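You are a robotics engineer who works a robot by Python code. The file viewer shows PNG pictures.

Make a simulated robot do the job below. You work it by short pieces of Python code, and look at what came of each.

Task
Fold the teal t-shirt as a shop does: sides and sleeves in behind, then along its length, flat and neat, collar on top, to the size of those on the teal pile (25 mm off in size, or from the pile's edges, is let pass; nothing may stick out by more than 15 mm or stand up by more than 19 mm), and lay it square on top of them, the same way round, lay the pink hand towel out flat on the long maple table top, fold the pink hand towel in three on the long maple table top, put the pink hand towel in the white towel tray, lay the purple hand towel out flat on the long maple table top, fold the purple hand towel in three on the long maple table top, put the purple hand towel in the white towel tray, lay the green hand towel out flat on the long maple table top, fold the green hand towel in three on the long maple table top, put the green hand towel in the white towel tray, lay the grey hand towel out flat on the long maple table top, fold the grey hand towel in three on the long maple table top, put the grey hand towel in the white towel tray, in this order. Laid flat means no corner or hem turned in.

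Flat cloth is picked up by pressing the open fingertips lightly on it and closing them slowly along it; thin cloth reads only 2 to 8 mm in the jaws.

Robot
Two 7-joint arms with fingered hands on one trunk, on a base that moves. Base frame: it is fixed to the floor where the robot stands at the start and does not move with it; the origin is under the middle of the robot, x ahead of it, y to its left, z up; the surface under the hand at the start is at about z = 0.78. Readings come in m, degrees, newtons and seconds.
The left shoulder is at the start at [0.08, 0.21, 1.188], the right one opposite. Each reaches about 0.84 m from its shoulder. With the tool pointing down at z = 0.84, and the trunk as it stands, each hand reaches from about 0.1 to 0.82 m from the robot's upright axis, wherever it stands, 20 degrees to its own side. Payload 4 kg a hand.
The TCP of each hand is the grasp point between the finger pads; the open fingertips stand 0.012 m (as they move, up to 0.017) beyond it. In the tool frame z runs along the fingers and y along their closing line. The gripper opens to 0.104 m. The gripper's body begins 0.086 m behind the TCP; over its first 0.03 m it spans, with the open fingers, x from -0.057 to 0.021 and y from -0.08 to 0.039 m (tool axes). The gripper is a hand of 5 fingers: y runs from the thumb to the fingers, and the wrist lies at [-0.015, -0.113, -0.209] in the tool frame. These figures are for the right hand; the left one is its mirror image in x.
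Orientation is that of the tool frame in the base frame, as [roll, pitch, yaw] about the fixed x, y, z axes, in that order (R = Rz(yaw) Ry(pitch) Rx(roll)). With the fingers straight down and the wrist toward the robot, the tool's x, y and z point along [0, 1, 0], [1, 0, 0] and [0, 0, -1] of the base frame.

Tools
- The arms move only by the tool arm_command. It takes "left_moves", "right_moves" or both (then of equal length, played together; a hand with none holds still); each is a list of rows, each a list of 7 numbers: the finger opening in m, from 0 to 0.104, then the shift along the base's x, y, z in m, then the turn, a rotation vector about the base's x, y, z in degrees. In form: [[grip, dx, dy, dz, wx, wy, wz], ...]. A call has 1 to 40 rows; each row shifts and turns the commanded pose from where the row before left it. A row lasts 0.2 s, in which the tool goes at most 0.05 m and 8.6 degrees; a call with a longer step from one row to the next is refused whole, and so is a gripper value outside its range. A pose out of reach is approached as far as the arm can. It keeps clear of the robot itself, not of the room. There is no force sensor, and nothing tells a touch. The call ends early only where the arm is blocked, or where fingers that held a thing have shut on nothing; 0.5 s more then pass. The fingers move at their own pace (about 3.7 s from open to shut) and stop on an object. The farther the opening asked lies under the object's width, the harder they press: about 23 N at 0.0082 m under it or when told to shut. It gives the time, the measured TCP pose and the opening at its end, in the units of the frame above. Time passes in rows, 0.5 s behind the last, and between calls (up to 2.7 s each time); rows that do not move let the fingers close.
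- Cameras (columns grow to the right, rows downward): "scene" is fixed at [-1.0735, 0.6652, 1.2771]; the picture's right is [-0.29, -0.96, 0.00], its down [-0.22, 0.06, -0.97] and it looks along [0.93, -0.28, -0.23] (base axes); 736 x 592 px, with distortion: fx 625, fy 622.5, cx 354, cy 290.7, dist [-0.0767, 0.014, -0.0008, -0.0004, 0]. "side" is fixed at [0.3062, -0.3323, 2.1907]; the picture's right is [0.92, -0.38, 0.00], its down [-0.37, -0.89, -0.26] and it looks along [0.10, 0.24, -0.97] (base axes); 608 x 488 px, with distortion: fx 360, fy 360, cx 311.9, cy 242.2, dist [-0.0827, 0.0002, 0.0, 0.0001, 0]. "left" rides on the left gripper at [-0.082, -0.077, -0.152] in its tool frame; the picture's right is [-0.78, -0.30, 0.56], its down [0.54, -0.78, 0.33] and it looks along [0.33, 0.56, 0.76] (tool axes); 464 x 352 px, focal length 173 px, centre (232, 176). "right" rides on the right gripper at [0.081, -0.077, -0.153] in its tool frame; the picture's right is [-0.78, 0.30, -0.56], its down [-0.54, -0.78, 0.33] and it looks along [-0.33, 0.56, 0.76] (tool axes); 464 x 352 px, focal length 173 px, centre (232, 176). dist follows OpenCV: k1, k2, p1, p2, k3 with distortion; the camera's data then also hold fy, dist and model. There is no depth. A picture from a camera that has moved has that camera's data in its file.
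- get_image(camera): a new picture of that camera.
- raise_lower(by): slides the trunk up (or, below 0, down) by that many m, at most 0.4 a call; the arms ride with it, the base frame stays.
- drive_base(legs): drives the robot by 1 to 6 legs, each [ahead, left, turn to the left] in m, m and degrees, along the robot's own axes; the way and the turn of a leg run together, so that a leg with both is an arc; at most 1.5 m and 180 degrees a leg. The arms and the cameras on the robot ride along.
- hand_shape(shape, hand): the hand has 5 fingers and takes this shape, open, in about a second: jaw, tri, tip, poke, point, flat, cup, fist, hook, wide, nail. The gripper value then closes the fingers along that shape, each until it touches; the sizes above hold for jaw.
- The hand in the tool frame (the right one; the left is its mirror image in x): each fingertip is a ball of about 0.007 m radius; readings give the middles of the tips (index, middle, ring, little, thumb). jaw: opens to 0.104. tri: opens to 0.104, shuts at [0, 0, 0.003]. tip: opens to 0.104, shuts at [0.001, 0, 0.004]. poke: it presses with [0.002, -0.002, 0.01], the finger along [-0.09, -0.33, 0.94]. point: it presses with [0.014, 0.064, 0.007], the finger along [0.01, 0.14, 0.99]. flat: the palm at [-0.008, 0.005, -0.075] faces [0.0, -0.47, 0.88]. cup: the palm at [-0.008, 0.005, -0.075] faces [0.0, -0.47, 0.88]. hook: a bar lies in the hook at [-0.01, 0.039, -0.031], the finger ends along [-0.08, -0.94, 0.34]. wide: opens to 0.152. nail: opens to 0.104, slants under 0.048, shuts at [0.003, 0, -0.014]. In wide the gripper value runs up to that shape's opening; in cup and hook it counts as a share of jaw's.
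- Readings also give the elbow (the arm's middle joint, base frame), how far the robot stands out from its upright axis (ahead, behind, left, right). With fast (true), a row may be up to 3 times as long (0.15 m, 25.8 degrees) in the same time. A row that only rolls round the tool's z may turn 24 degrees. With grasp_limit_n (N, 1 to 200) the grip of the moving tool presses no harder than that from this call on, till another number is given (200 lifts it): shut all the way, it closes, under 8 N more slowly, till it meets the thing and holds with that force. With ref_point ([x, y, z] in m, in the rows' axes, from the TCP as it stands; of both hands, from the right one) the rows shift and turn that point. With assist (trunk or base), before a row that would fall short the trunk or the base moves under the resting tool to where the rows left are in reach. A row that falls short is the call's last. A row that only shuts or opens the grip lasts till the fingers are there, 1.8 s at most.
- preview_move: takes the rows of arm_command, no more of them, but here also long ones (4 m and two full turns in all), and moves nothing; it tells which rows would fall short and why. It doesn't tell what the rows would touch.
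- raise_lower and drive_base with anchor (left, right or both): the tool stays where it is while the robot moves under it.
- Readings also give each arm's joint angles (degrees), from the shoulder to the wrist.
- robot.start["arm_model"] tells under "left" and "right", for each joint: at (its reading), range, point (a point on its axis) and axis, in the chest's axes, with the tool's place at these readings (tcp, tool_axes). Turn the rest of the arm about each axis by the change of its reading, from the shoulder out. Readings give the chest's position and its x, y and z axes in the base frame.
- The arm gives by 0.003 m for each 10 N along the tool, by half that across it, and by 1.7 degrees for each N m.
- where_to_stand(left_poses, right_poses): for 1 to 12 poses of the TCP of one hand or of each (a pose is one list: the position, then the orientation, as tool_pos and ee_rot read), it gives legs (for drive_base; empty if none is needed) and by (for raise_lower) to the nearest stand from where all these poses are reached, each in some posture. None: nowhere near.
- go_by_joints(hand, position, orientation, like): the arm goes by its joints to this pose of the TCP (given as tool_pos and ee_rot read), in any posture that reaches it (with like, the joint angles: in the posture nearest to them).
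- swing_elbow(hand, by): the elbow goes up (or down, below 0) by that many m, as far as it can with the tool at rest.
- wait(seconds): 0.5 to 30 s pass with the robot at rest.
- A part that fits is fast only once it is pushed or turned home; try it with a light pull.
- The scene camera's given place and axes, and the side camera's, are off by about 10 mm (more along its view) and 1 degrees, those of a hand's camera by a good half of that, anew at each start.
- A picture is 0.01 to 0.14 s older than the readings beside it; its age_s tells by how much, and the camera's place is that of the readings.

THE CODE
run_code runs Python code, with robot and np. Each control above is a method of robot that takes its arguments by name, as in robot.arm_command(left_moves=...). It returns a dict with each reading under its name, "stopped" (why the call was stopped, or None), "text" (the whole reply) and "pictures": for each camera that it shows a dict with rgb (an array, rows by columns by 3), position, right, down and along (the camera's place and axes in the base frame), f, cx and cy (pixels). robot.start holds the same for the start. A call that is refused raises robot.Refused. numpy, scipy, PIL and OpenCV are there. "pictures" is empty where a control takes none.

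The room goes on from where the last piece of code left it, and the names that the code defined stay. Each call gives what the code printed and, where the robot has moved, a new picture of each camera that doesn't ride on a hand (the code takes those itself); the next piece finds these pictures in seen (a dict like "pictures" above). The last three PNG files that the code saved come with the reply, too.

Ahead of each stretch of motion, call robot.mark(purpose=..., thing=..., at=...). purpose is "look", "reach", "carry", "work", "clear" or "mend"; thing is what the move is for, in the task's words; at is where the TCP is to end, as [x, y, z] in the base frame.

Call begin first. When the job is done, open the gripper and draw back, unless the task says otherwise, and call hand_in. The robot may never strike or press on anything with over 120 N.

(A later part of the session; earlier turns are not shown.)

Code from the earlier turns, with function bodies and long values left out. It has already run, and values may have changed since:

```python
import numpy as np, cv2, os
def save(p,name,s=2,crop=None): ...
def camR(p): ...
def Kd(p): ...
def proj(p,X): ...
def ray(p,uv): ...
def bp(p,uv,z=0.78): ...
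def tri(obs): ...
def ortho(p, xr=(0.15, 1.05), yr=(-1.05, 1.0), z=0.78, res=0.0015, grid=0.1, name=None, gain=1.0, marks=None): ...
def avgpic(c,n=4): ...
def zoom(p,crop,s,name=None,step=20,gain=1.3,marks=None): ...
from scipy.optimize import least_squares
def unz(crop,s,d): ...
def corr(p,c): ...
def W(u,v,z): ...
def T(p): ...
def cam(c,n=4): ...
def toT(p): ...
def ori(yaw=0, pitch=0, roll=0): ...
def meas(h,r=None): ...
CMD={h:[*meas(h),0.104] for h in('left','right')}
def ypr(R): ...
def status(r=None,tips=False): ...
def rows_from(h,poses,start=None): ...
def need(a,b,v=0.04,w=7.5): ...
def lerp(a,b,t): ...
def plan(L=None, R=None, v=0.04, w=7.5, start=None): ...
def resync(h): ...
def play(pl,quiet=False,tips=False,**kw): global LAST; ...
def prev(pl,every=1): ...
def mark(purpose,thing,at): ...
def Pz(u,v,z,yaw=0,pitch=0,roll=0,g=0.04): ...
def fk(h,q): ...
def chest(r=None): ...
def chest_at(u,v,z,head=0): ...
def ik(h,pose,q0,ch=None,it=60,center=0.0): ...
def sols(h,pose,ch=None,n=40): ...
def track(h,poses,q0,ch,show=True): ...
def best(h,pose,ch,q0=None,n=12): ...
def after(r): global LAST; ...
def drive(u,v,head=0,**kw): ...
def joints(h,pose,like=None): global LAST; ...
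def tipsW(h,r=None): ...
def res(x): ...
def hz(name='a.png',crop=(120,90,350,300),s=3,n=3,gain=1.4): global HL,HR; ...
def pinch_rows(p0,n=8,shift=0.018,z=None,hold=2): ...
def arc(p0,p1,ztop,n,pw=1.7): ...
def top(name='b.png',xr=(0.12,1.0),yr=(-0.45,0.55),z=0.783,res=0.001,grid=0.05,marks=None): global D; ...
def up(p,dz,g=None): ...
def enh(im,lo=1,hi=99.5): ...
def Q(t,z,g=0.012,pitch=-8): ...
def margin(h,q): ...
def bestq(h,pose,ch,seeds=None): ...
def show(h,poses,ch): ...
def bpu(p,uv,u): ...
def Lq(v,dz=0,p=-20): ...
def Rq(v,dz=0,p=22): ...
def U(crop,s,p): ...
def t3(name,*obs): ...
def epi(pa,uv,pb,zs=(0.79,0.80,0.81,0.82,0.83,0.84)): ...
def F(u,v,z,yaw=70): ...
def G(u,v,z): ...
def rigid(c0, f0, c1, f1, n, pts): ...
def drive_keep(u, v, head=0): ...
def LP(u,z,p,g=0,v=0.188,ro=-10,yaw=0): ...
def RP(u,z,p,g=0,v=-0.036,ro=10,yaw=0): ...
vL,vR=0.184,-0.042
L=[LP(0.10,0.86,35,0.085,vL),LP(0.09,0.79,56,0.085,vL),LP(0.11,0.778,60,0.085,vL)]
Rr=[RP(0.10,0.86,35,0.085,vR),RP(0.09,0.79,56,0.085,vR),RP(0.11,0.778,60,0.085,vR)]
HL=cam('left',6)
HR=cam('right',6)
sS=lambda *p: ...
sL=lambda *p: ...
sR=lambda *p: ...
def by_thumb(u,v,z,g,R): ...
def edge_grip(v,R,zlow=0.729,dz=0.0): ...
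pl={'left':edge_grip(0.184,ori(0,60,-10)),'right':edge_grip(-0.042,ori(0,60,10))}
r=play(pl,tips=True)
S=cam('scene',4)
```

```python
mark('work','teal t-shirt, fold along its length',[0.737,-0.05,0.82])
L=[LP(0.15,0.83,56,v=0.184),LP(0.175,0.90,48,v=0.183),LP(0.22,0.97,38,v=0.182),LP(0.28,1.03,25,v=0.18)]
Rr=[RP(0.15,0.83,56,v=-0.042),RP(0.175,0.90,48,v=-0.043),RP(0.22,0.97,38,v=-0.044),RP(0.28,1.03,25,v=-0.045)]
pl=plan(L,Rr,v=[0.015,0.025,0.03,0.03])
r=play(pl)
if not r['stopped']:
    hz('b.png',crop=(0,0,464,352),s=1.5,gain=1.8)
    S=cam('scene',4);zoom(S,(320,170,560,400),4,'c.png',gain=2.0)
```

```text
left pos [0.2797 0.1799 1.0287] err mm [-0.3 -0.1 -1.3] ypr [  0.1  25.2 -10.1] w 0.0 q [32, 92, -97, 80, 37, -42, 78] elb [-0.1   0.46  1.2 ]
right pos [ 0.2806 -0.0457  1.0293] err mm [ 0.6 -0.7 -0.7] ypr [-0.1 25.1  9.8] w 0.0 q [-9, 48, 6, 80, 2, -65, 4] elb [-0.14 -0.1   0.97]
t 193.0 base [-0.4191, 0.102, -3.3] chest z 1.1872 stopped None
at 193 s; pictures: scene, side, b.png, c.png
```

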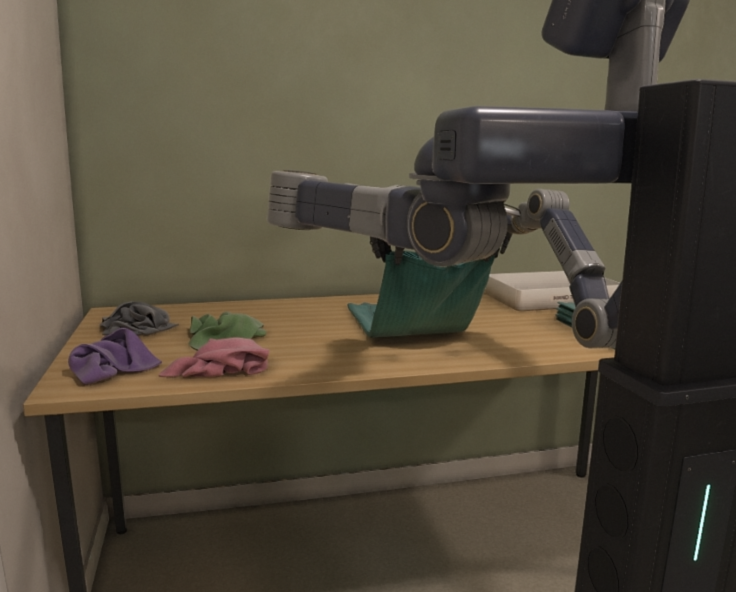

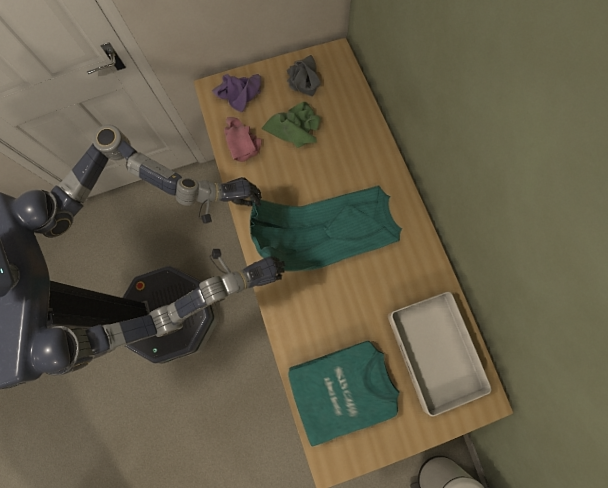

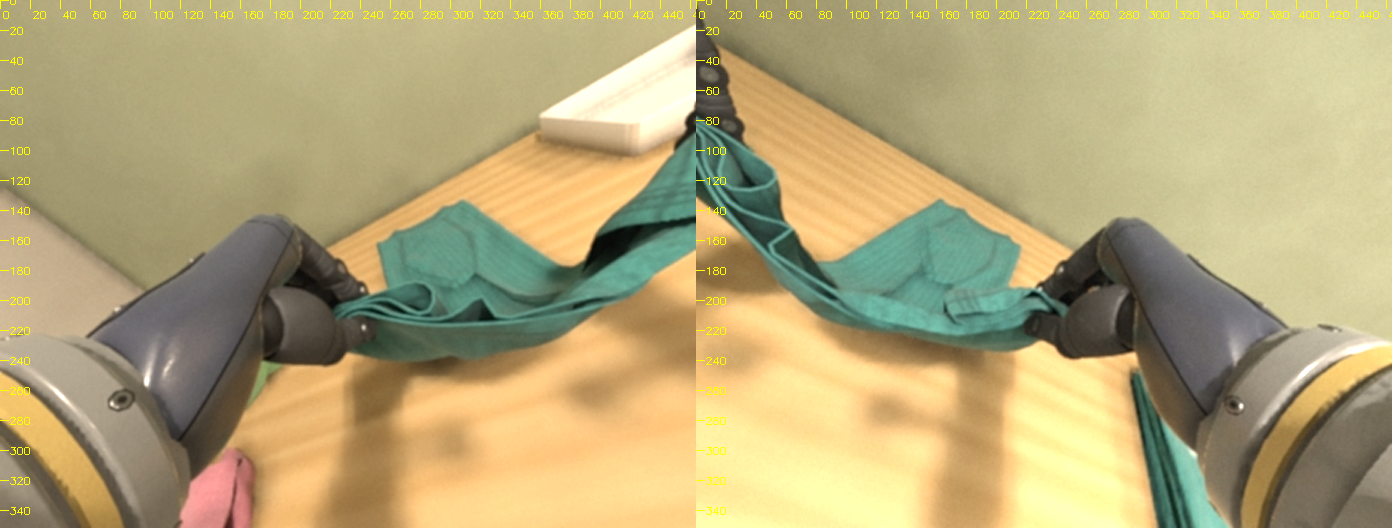

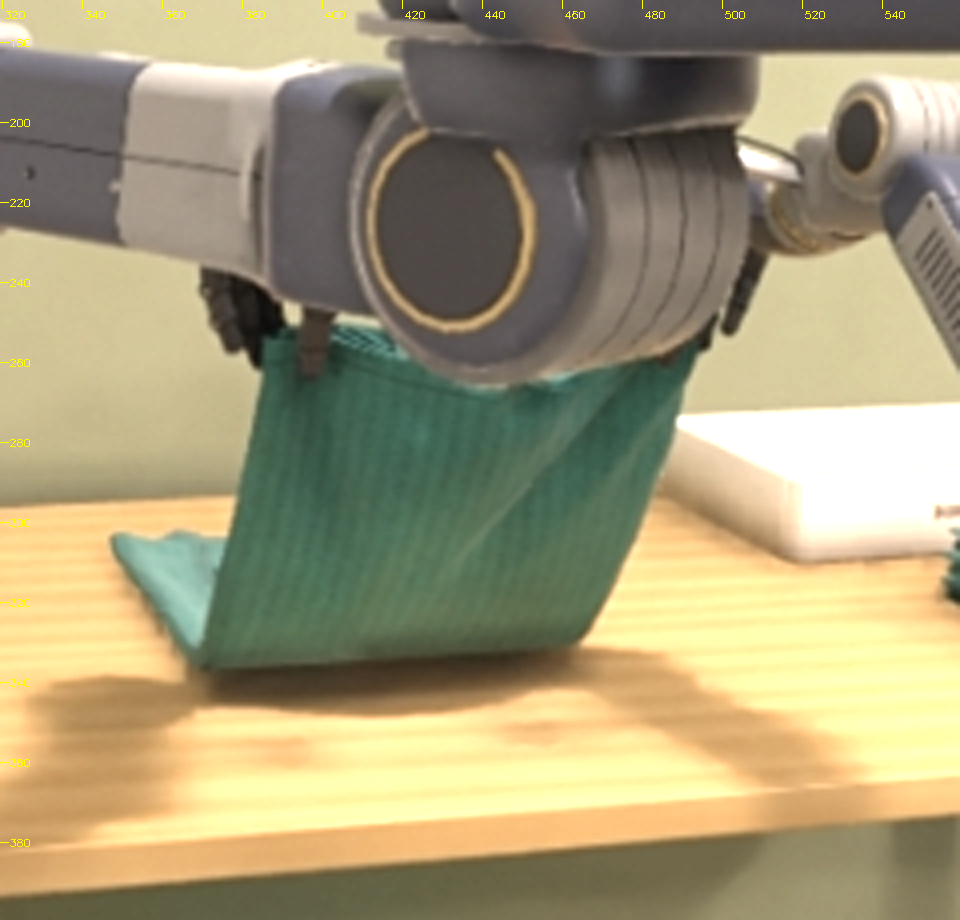

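```python
drive(-0.095,0.07,0)
drive(0.135,0.065,0,anchor='both')
L=[LP(0.665,0.965,8,v=0.175),LP(0.705,0.90,-10,v=0.173),LP(0.732,0.85,-24,v=0.172),LP(0.745,0.822,-32,v=0.172)]
Rr=[RP(0.66,0.965,8,v=-0.05),RP(0.697,0.90,-10,v=-0.051),RP(0.722,0.85,-24,v=-0.052),RP(0.735,0.822,-32,v=-0.052)]
pl=plan(L,Rr,v=[0.025,0.022,0.016,0.01],w=6)
r=prev(pl)
if 'every row' in r['text']:
    r=play(pl)
    hz('b.png',crop=(60,60,464,352),s=1.8,gain=1.8)
    top('a.png',xr=(0.38,0.88),yr=(-0.2,0.32),z=0.795,res=0.0007)
    S=cam('scene',4);zoom(S,(330,260,480,360),6,'c.png',gain=2.0)
```

```text
left pos [0.6097 0.1768 1.0282] err mm [0. 0. 0.] ypr [ 0.3 24.8 -9.9] w 0.0 q [32, 92, -97, 79, 38, -42, 77] elb [0.23 0.46 1.2 ]
right pos [ 0.6117 -0.0484  1.0296] err mm [0. 0. 0.] ypr [ 0.1 25.1  9.8] w 0.0 q [-9, 48, 6, 80, 2, -65, 4] elb [ 0.19 -0.1   0.97]
t 196.4 base [-0.0914, 0.0757, -3.2] chest z 1.1872 stopped None
base T [-0.096  0.07   0.   ]
left pos [0.6137 0.1768 1.0285] err mm [0. 0. 0.] ypr [  0.4  24.8 -10. ] w 0.0 q [52, 91, -96, 132, 23, -71, 96] elb [0.39 0.52 1.19]
right pos [ 0.6157 -0.0489  1.0301] err mm [0. 0. 0.] ypr [ 0.1 25.1  9.8] w 0.0 q [-15, 19, 4, 132, -4, -88, 11] elb [ 0.3  -0.12  0.9 ]
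t 201.9 base [0.1442, 0.0561, -3.3] chest z 1.1864 stopped None
base T [0.14  0.065 0.   ]
16 rows, every 1 : every row is in reach
left fingertips at the last pose, as now bent (base frame): [[0.756, 0.115, 0.817], [0.755, 0.136, 0.813], [0.754, 0.152, 0.819], [0.761, 0.168, 0.825], [0.745, 0.124, 0.824]]
right fingertips at the last pose, as now bent (base frame): [[0.732, -0.091, 0.816], [0.73, -0.11, 0.814], [0.725, -0.126, 0.818], [0.73, -0.142, 0.825], [0.719, -0.097, 0.824]]
left pos [0.7447 0.1715 0.8216] err mm [-0.3 -0.5 -0.4] ypr [  0.1 -31.8  -9.7] w 0.0 q [14, 78, -96, 40, 91, -68, 31] elb [0.5  0.37 1.12]
right pos [ 0.7348 -0.0527  0.8217] err mm [-0.2 -0.7 -0.3] ypr [ -0.2 -31.9   9.7] w 0.0 q [-7, 53, 8, 46, 1, -93, 9] elb [ 0.45 -0.11  0.99]
t 205.7 base [0.1441, 0.0561, -3.3] chest z 1.1864 stopped None
at 207 s; pictures: scene, side, b.png, a.png, c.png
```

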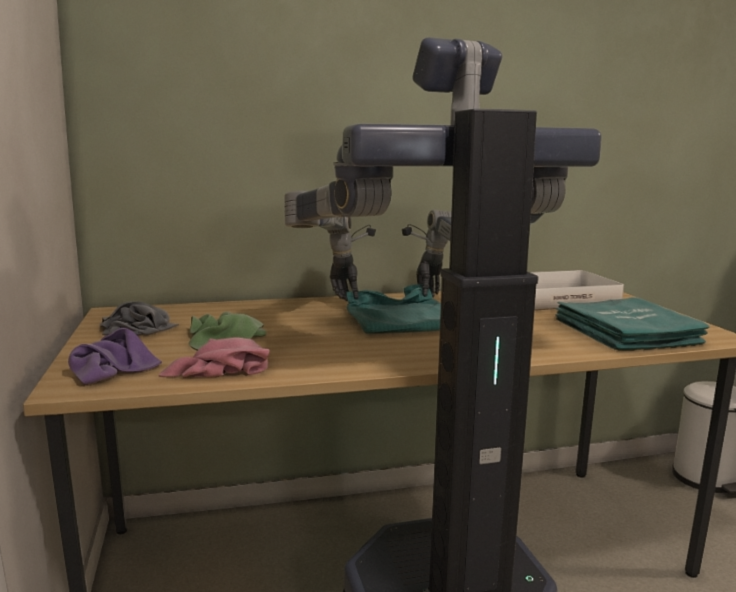

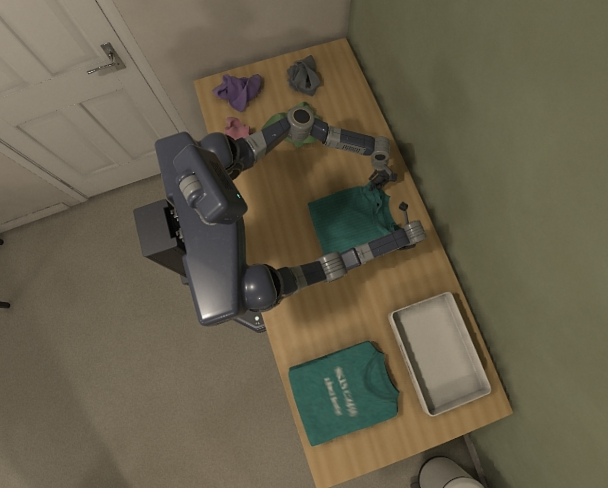

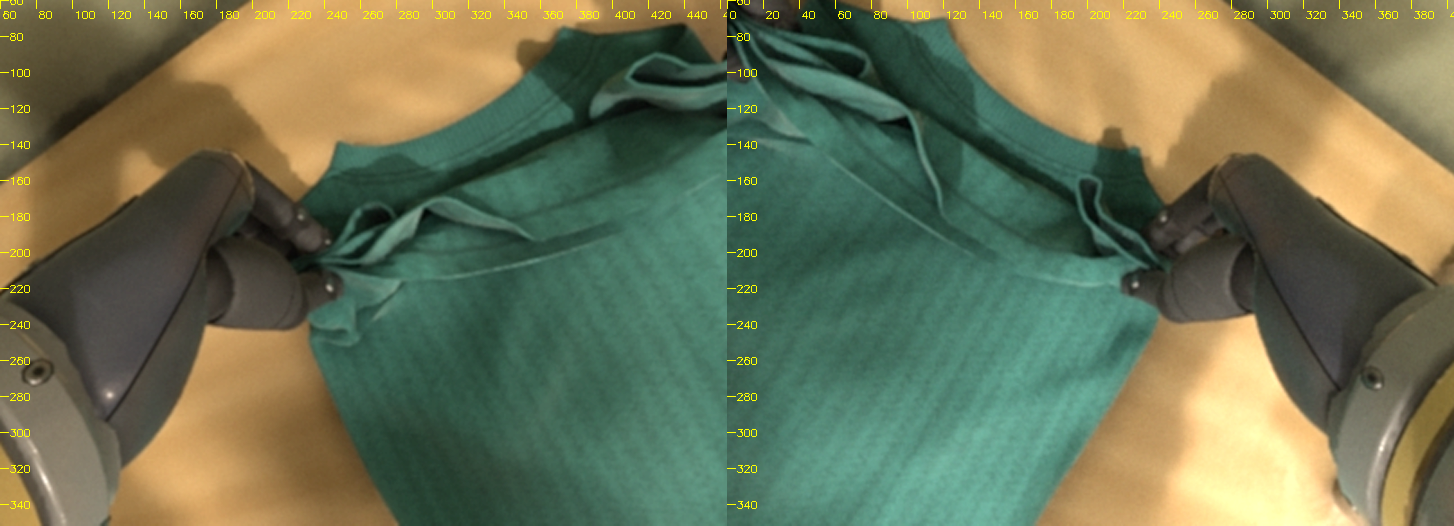

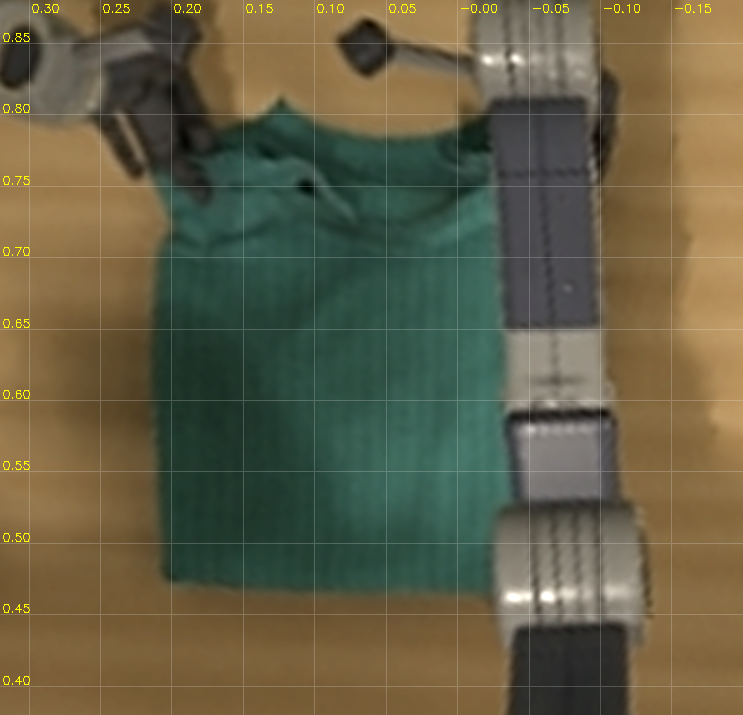

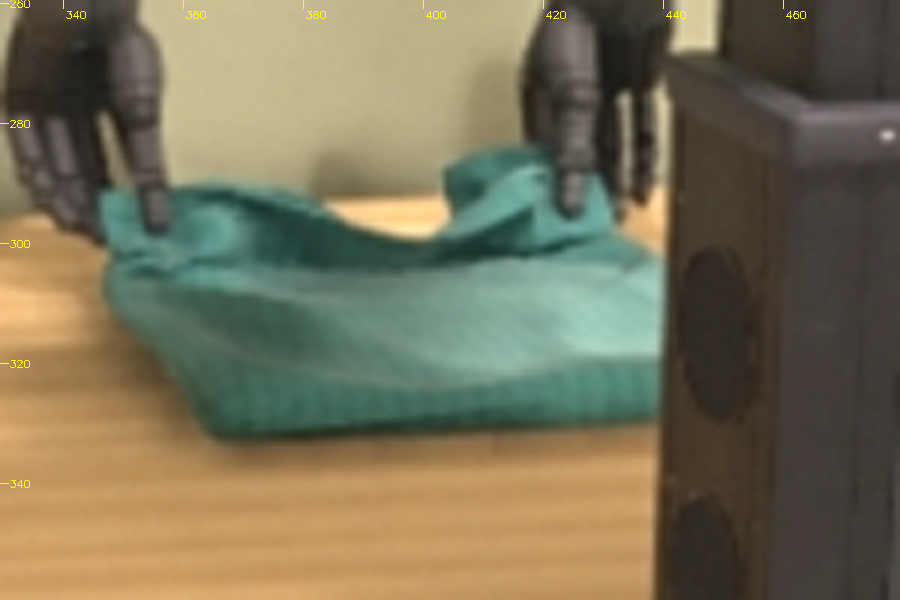

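```python
mark('mend','teal t-shirt, set the lengthwise fold anew',[0.126,-0.05,1.0])
L=[LP(0.725,0.87,-20,v=0.173),LP(0.68,0.95,-2,v=0.175),LP(0.63,1.02,15,v=0.178)]
Rr=[RP(0.718,0.87,-20,v=-0.052),RP(0.676,0.95,-2,v=-0.052),RP(0.632,1.02,15,v=-0.052)]
r=play(plan(L,Rr,v=[0.02,0.03,0.03]),quiet=True)
drive(-0.35,0.065,0)
top('a.png',xr=(0.1,0.8),yr=(-0.2,0.32),z=0.787,res=0.001)
hz('b.png',crop=(60,60,464,352),s=1.8,gain=1.8)
```

```text
left pos [0.1448 0.177  1.0191] err mm [0. 0. 0.] ypr [  0.   14.8 -10. ] w 0.0 q [50, 98, -94, 123, 43, -64, 91] elb [-0.09  0.52  1.23]
right pos [ 0.1456 -0.0527  1.0183] err mm [0. 0. 0.] ypr [-0.3 14.9 10.1] w 0.0 q [-13, 28, 4, 124, -1, -99, 10] elb [-0.14 -0.11  0.91]
t 213.0 base [-0.3418, 0.0826, -3.5] chest z 1.1857 stopped None
base T [-0.346  0.061  0.   ]
at 213 s; pictures: scene, side, a.png, b.png
```

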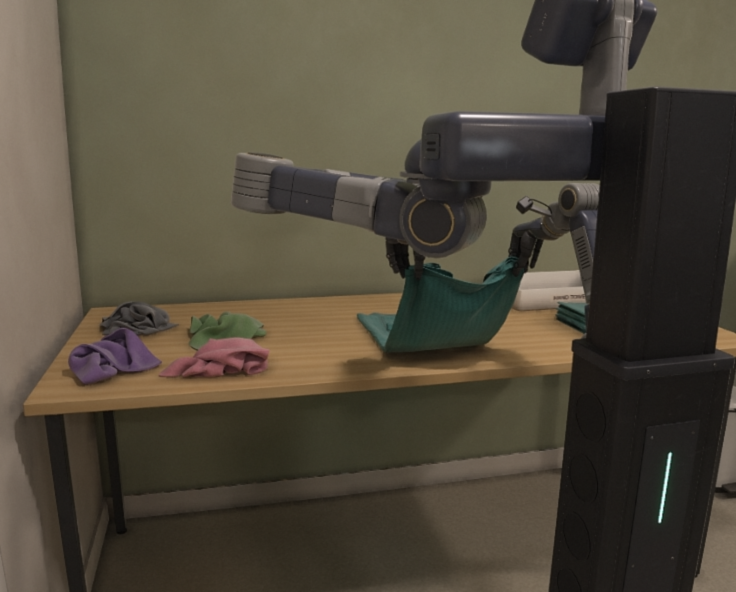

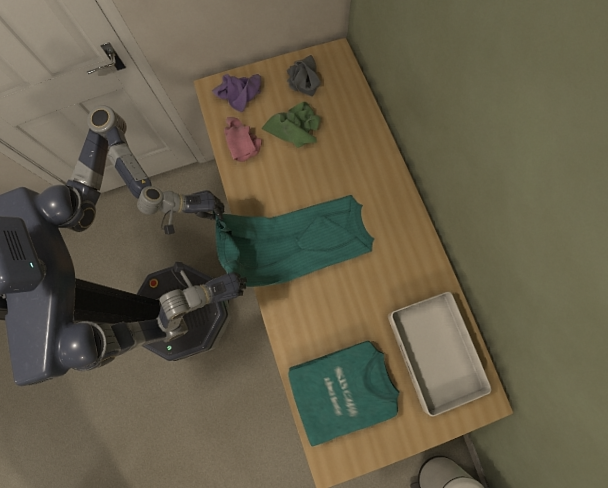

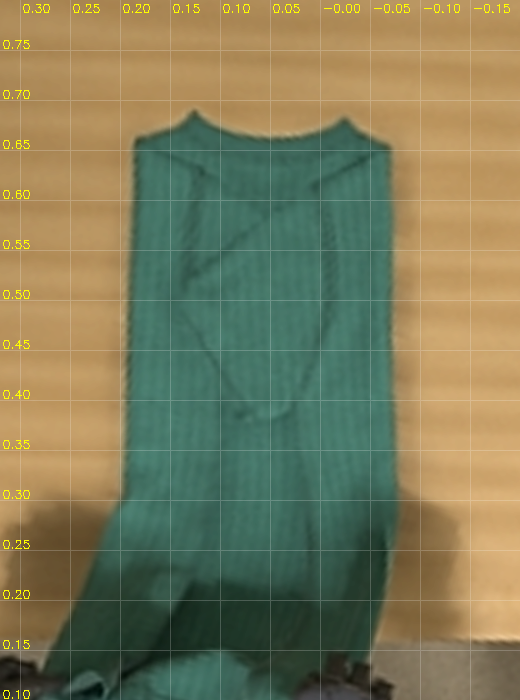

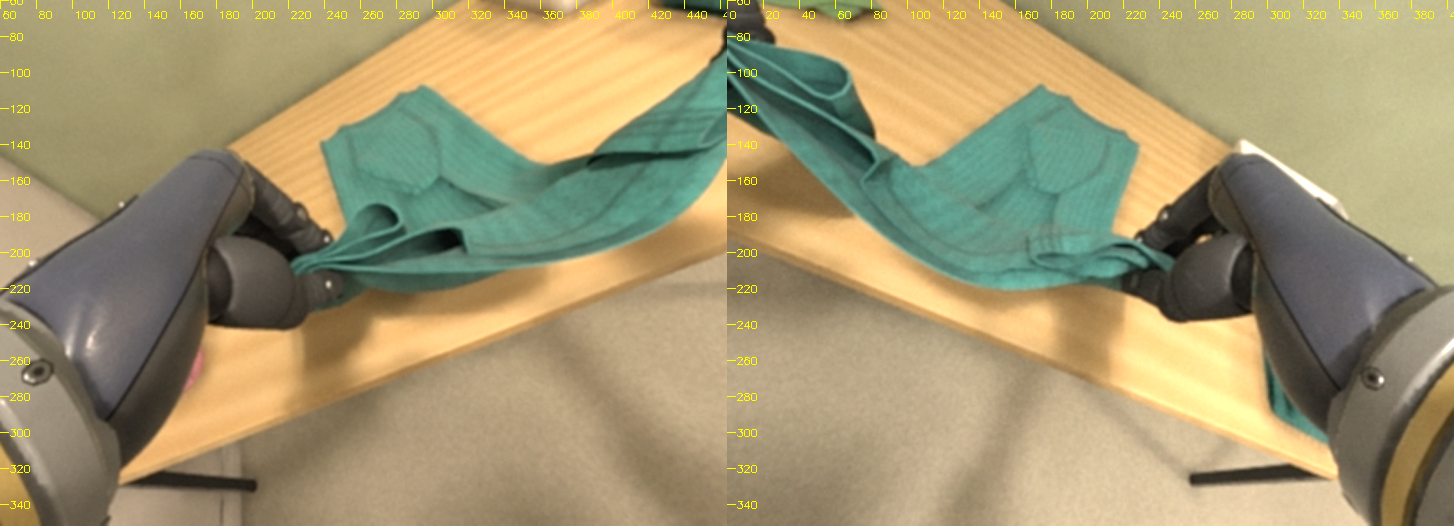

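```python
HL=cam('left',8);HR=cam('right',8);S=cam('scene',8)
zoom(HL,(200,70,464,250),5,'a.png',gain=1.9)
zoom(HR,(0,70,264,250),5,'b.png',gain=1.9)
zoom(S,(370,230,540,360),7,'c.png',gain=2.2);
```

```text
at 214 s; pictures: a.png, b.png, c.png
```

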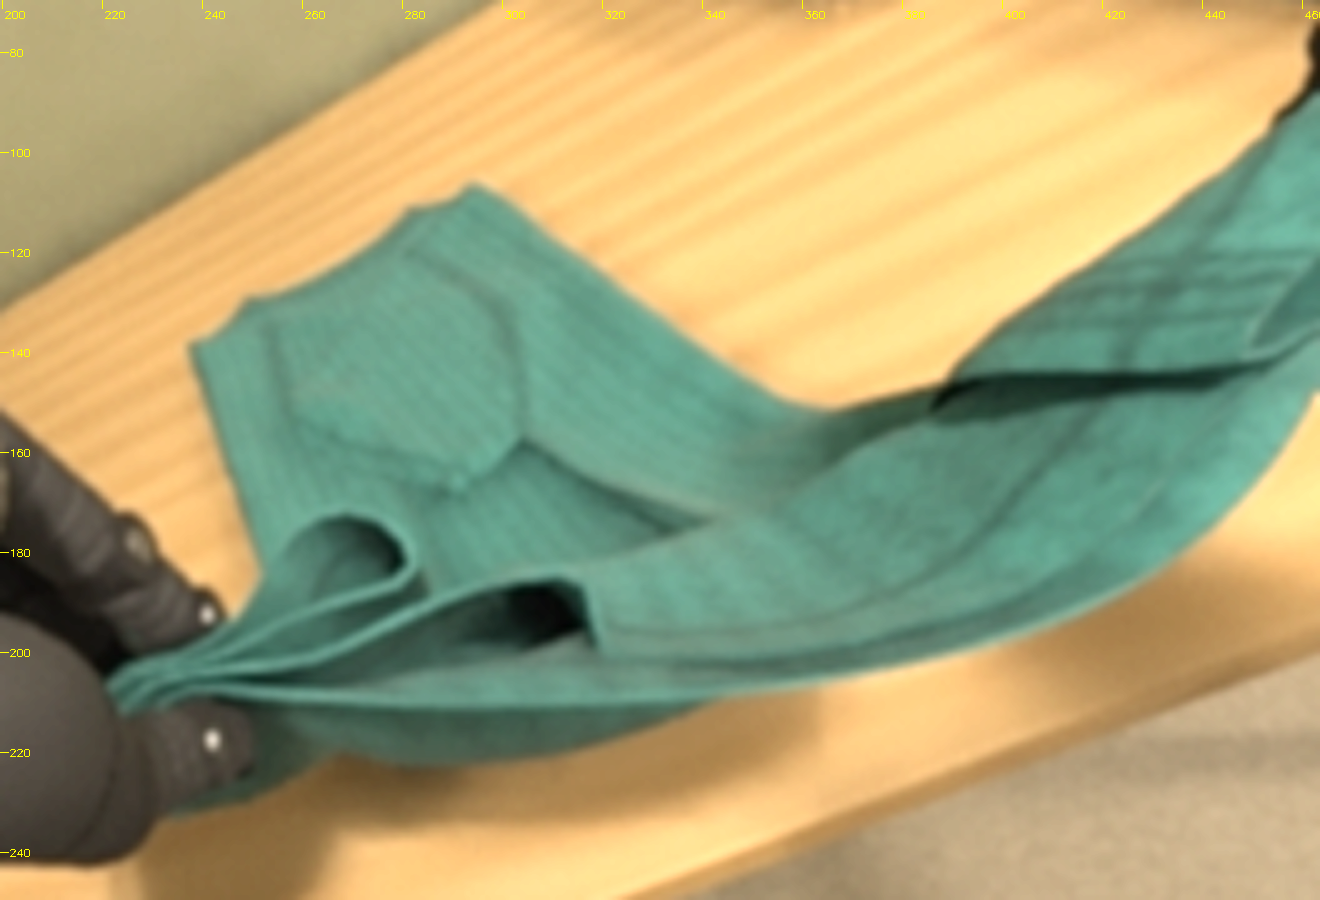

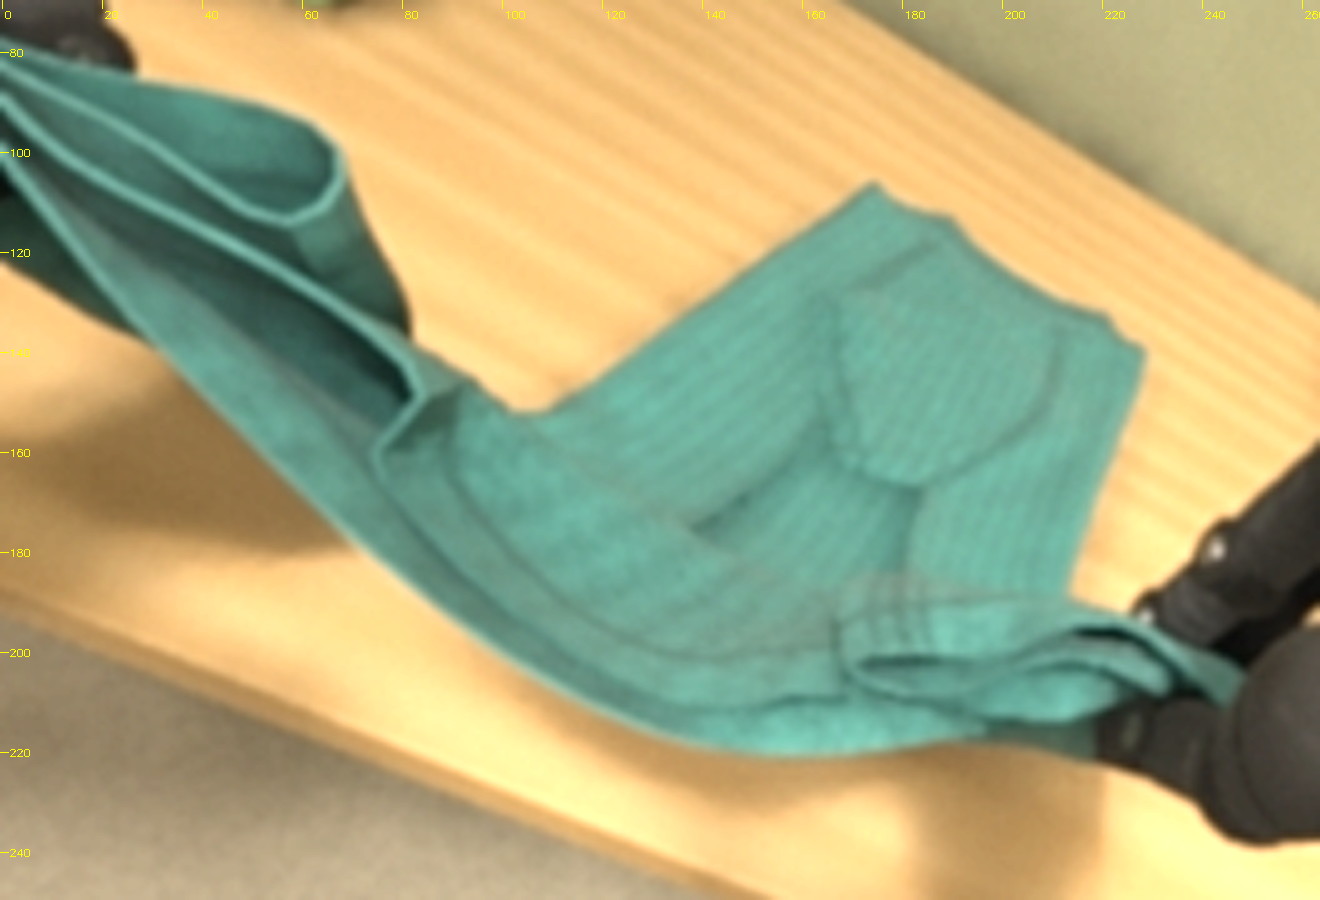

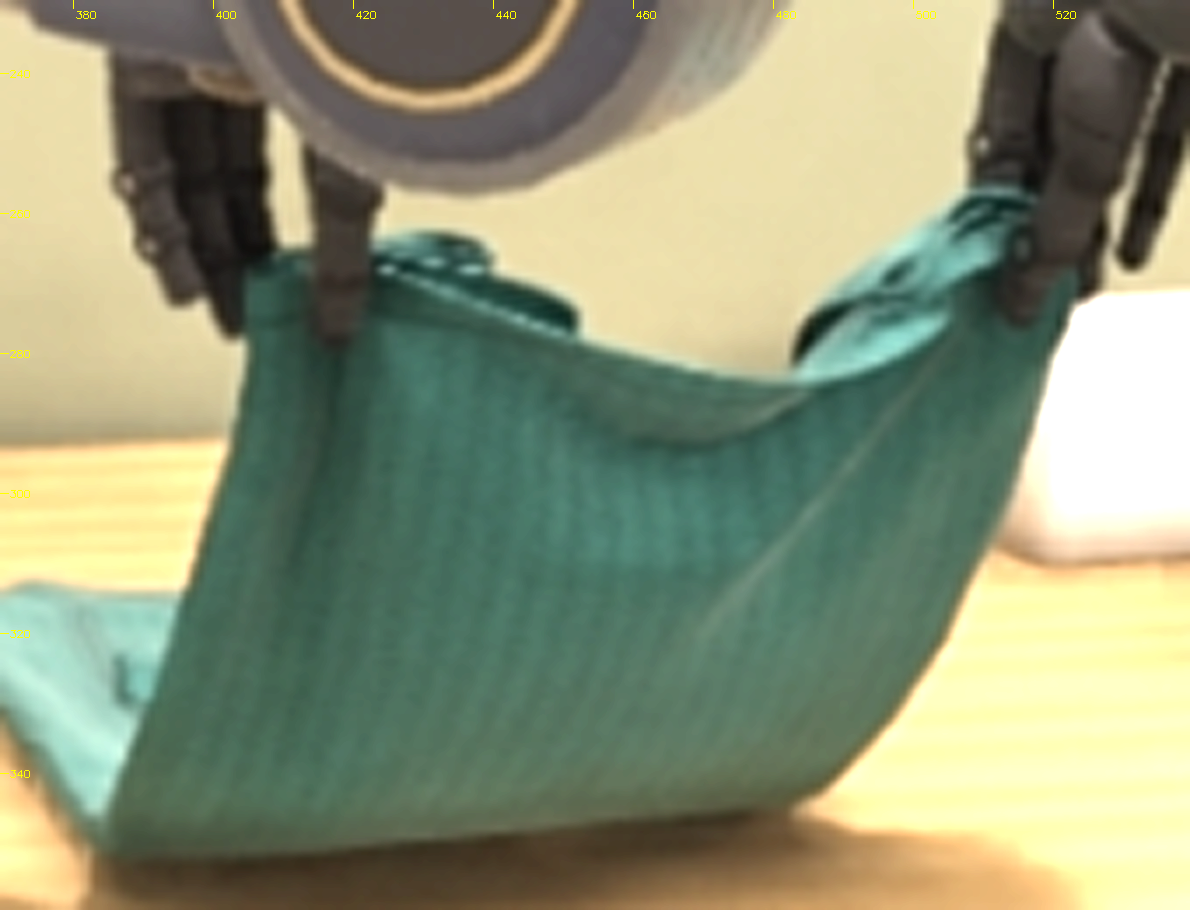

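```python
ptsL=[U((200,70),5,p) for p in[(260,697),(400,707),(600,707),(800,685),(950,648),(1100,597),(1220,520),(1290,430)]]
ptsR=[U((0,70),5,p) for p in[(10,170),(130,320),(280,470),(420,600),(560,695),(700,748),(830,755),(960,738)]]
ptsS=[U((370,230),7,p) for p in[(420,280),(520,320),(620,355),(720,377),(800,384),(880,365),(940,320)]]
pl_,pr_=meas('left')[0],meas('right')[0]
tt=np.linspace(0,1,200)
def curve(x):
    a=pl_+np.array([x[0],0,x[1]]);b=pr_+np.array([x[2],0,x[3]])
    C=a[None]*(1-tt[:,None])+b[None]*tt[:,None]
    for k in range(3):
        C[:,0]+=x[4+k]*np.sin((k+1)*np.pi*tt);C[:,2]+=x[7+k]*np.sin((k+1)*np.pi*tt)
    return C
def rs(x):
    C=curve(x); r=[]
    for p,pts in((HL,ptsL),(HR,ptsR),(S,ptsS)):
        uv=proj(toT(p),C)
        for q in pts: r.append(np.min(np.linalg.norm(uv-q,axis=1)))
    return np.r_[r,(x[:4]-[-0.01,0.012,-0.01,0.015])/0.01]
s=least_squares(rs,[-0.01,0.012,-0.01,0.015,-0.04,0,0,-0.03,0,0],diff_step=None,x_scale=0.01); C=curve(s.x)
print(np.round(s.x,3),s.cost,'len',np.sum(np.linalg.norm(np.diff(C,axis=0),axis=1)),'chord',pl_[1]-pr_[1])
t3('left flap loop',(HL,U((200,70),5,(408,570))),(HR,U((0,70),5,(330,200))))
t3('right flap edge',(HL,U((200,70),5,(1250,355))),(HR,U((0,70),5,(850,668))))
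print('corners',bpu(S,[U((370,230),7,(245,275))],0.14),bpu(S,[U((370,230),7,(1075,270))],0.14))
```

```text
[-0.008  0.014 -0.001  0.007 -0.039  0.005 -0.001 -0.036  0.005 -0.003] 7.95884259005994 len 0.2599056402003614 chord 0.22970749191374557
left flap loop [0.148 0.126 1.025] [[-1.6, -3.6], [-2.9, 3.3]]
right flap edge [0.116 0.006 1.017] [[-0.0, -0.0], [-0.0, 0.0]]
corners [[0.14       0.20389984 1.0241761 ]] [[ 0.14       -0.07233339  1.01475362]]
at 214 s; pictures: none, as the robot has not moved
```

```python
mark('work','teal t-shirt, fold along its length',[0.626,-0.055,0.818])
drive(-0.07,0.062,0)
L=[LP(0.49,0.95,0,v=0.173),LP(0.54,0.90,-18,v=0.171)]
Rr=[RP(0.487,0.95,0,v=-0.054),RP(0.535,0.90,-18,v=-0.055)]
r=play(plan(L,Rr,v=0.025),quiet=True)
drive(0.11,0.06,0,anchor='both')
L=[LP(0.595,0.85,-36,v=0.1695),LP(0.636,0.819,-48,v=0.1685)]
Rr=[RP(0.586,0.85,-36,v=-0.0555),RP(0.624,0.819,-48,v=-0.0555)]
pl=plan(L,Rr,v=[0.018,0.01],w=5)
r=prev(pl)
if 'every row' in r['text']:
    r=play(pl)
    hz('b.png',crop=(60,60,464,352),s=1.8,gain=1.8)
    top('a.png',xr=(0.26,0.76),yr=(-0.2,0.32),z=0.795,res=0.0007)
    S=cam('scene',4);zoom(S,(335,265,485,365),6,'c.png',gain=2.0)
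```

```text
left pos [0.4208 0.1814 1.02  ] err mm [0. 0. 0.] ypr [  0.2  14.9 -10. ] w 0.0 q [50, 98, -94, 123, 43, -64, 91] elb [0.18 0.52 1.23]
right pos [ 0.4228 -0.0482  1.0197] err mm [0. 0. 0.] ypr [-0.1 15.  10.1] w 0.0 q [-13, 28, 4, 124, -1, -99, 10] elb [ 0.14 -0.11  0.91]
t 216.5 base [-0.0637, 0.0741, -3.1] chest z 1.1858 stopped None
base T [-0.068  0.07   0.   ]
left pos [0.5421 0.171  0.8991] err mm [0. 0. 0.] ypr [  0.  -17.9  -9.9] w 0.0 q [45, 91, -104, 110, 70, -62, 75] elb [0.39 0.49 1.2 ]
right pos [ 0.5361 -0.0554  0.8999] err mm [0. 0. 0.] ypr [  0.1 -17.9  10. ] w 0.0 q [-14, 23, 7, 112, 3, -114, 14] elb [ 0.29 -0.12  0.9 ]
t 223.5 base [0.1125, 0.0486, -3.5] chest z 1.1883 stopped None
base T [0.109 0.056 0.   ]
11 rows, every 1 : every row is in reach
left fingertips at the last pose, as now bent (base frame): [[0.644, 0.119, 0.813], [0.643, 0.139, 0.811], [0.642, 0.155, 0.816], [0.651, 0.171, 0.821], [0.635, 0.126, 0.823]]
right fingertips at the last pose, as now bent (base frame): [[0.62, -0.088, 0.813], [0.617, -0.106, 0.811], [0.613, -0.123, 0.815], [0.62, -0.139, 0.821], [0.609, -0.094, 0.823]]
left pos [0.635  0.1675 0.8188] err mm [-1.  -1.  -0.2] ypr [ -0.1 -47.8 -10. ] w 0.0 q [17, 77, -100, 45, 99, -79, 33] elb [0.46 0.38 1.12]
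right pos [ 0.6239 -0.0559  0.8186] err mm [-0.1 -0.4 -0.4] ypr [  0.1 -47.8  10. ] w 0.0 q [-8, 48, 8, 51, 3, -109, 11] elb [ 0.4  -0.12  0.97]
t 226.8 base [0.1125, 0.0486, -3.5] chest z 1.1877 stopped None
at 227 s; pictures: scene, side, b.png, a.png, c.png
```

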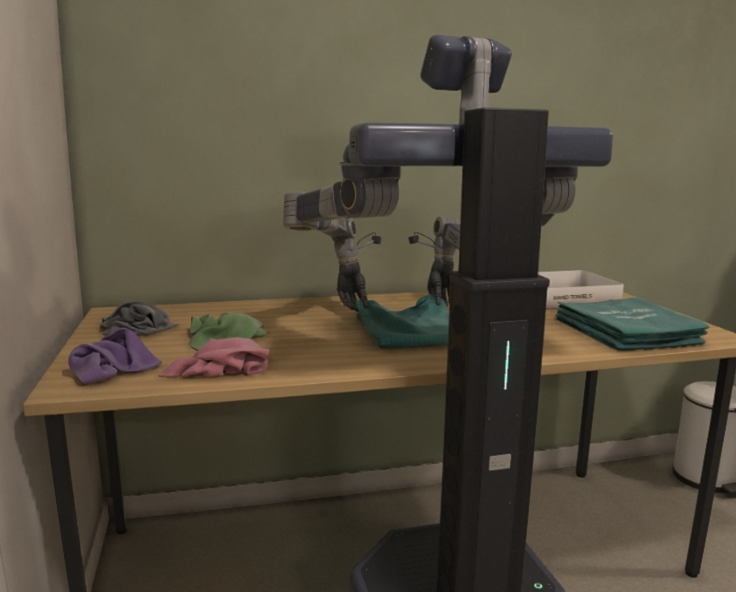

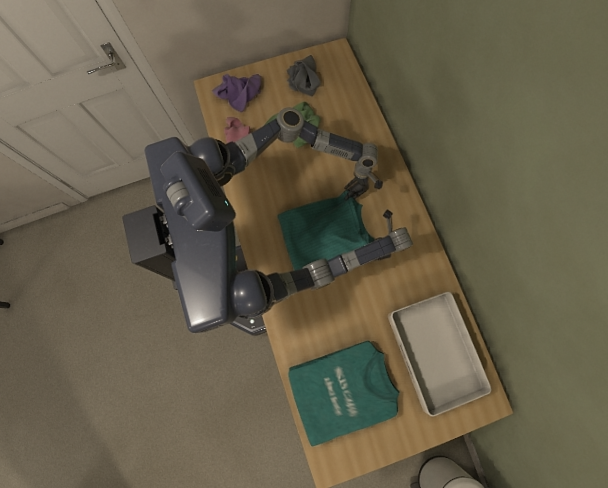

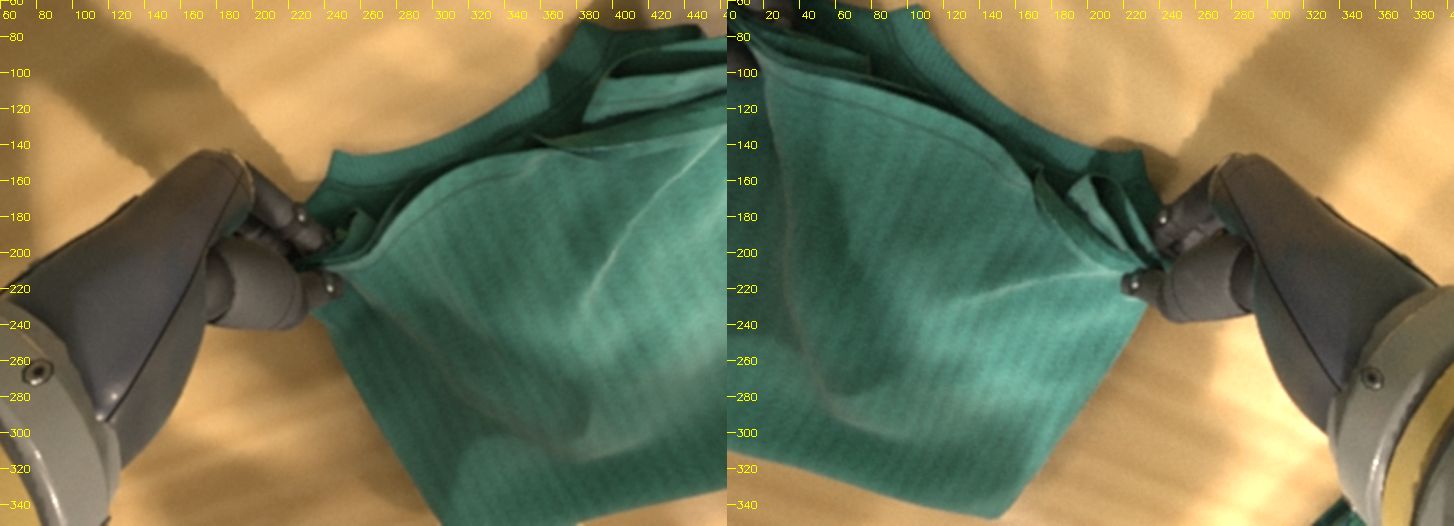

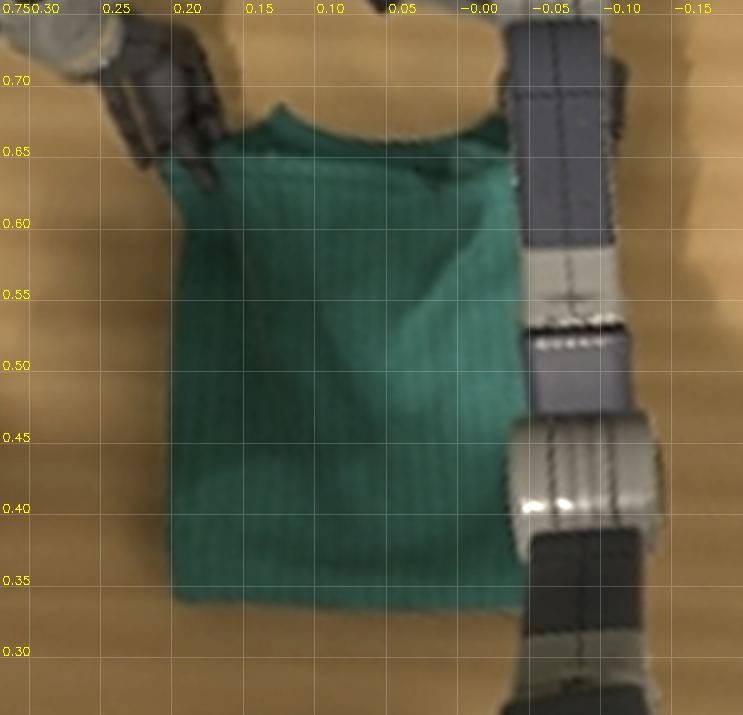

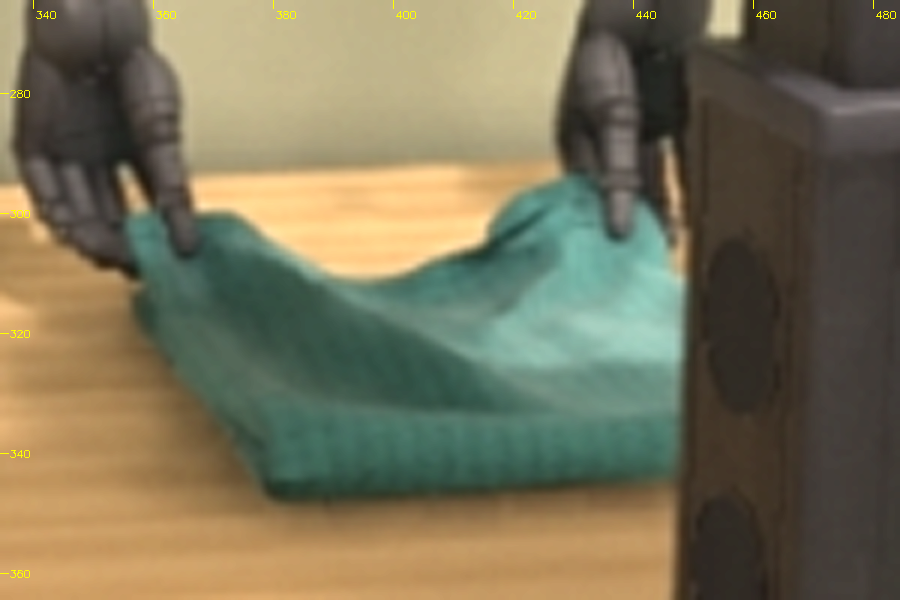

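```python
import inspect
print(CMD)
top('t.png',(0.1,0.95),(-0.75,0.4),0.79,0.001)
hz('h.png')
```

```text
{'left': [array([0.636 , 0.1685, 0.819 ]), array([[-1.29045745e-01,  6.69130606e-01, -7.31854786e-01],
       [ 9.84807753e-01,  1.17602584e-17, -1.73648178e-01],
       [-1.16193310e-01, -7.43144825e-01, -6.58965009e-01]]), 0.0], 'right': [array([ 0.624 , -0.0555,  0.819 ]), array([[ 1.29045745e-01,  6.69130606e-01, -7.31854786e-01],
       [ 9.84807753e-01, -1.17602584e-17,  1.73648178e-01],
       [ 1.16193310e-01, -7.43144825e-01, -6.58965009e-01]]), 0.0]}
at 227 s; pictures: t.png, h.png
```

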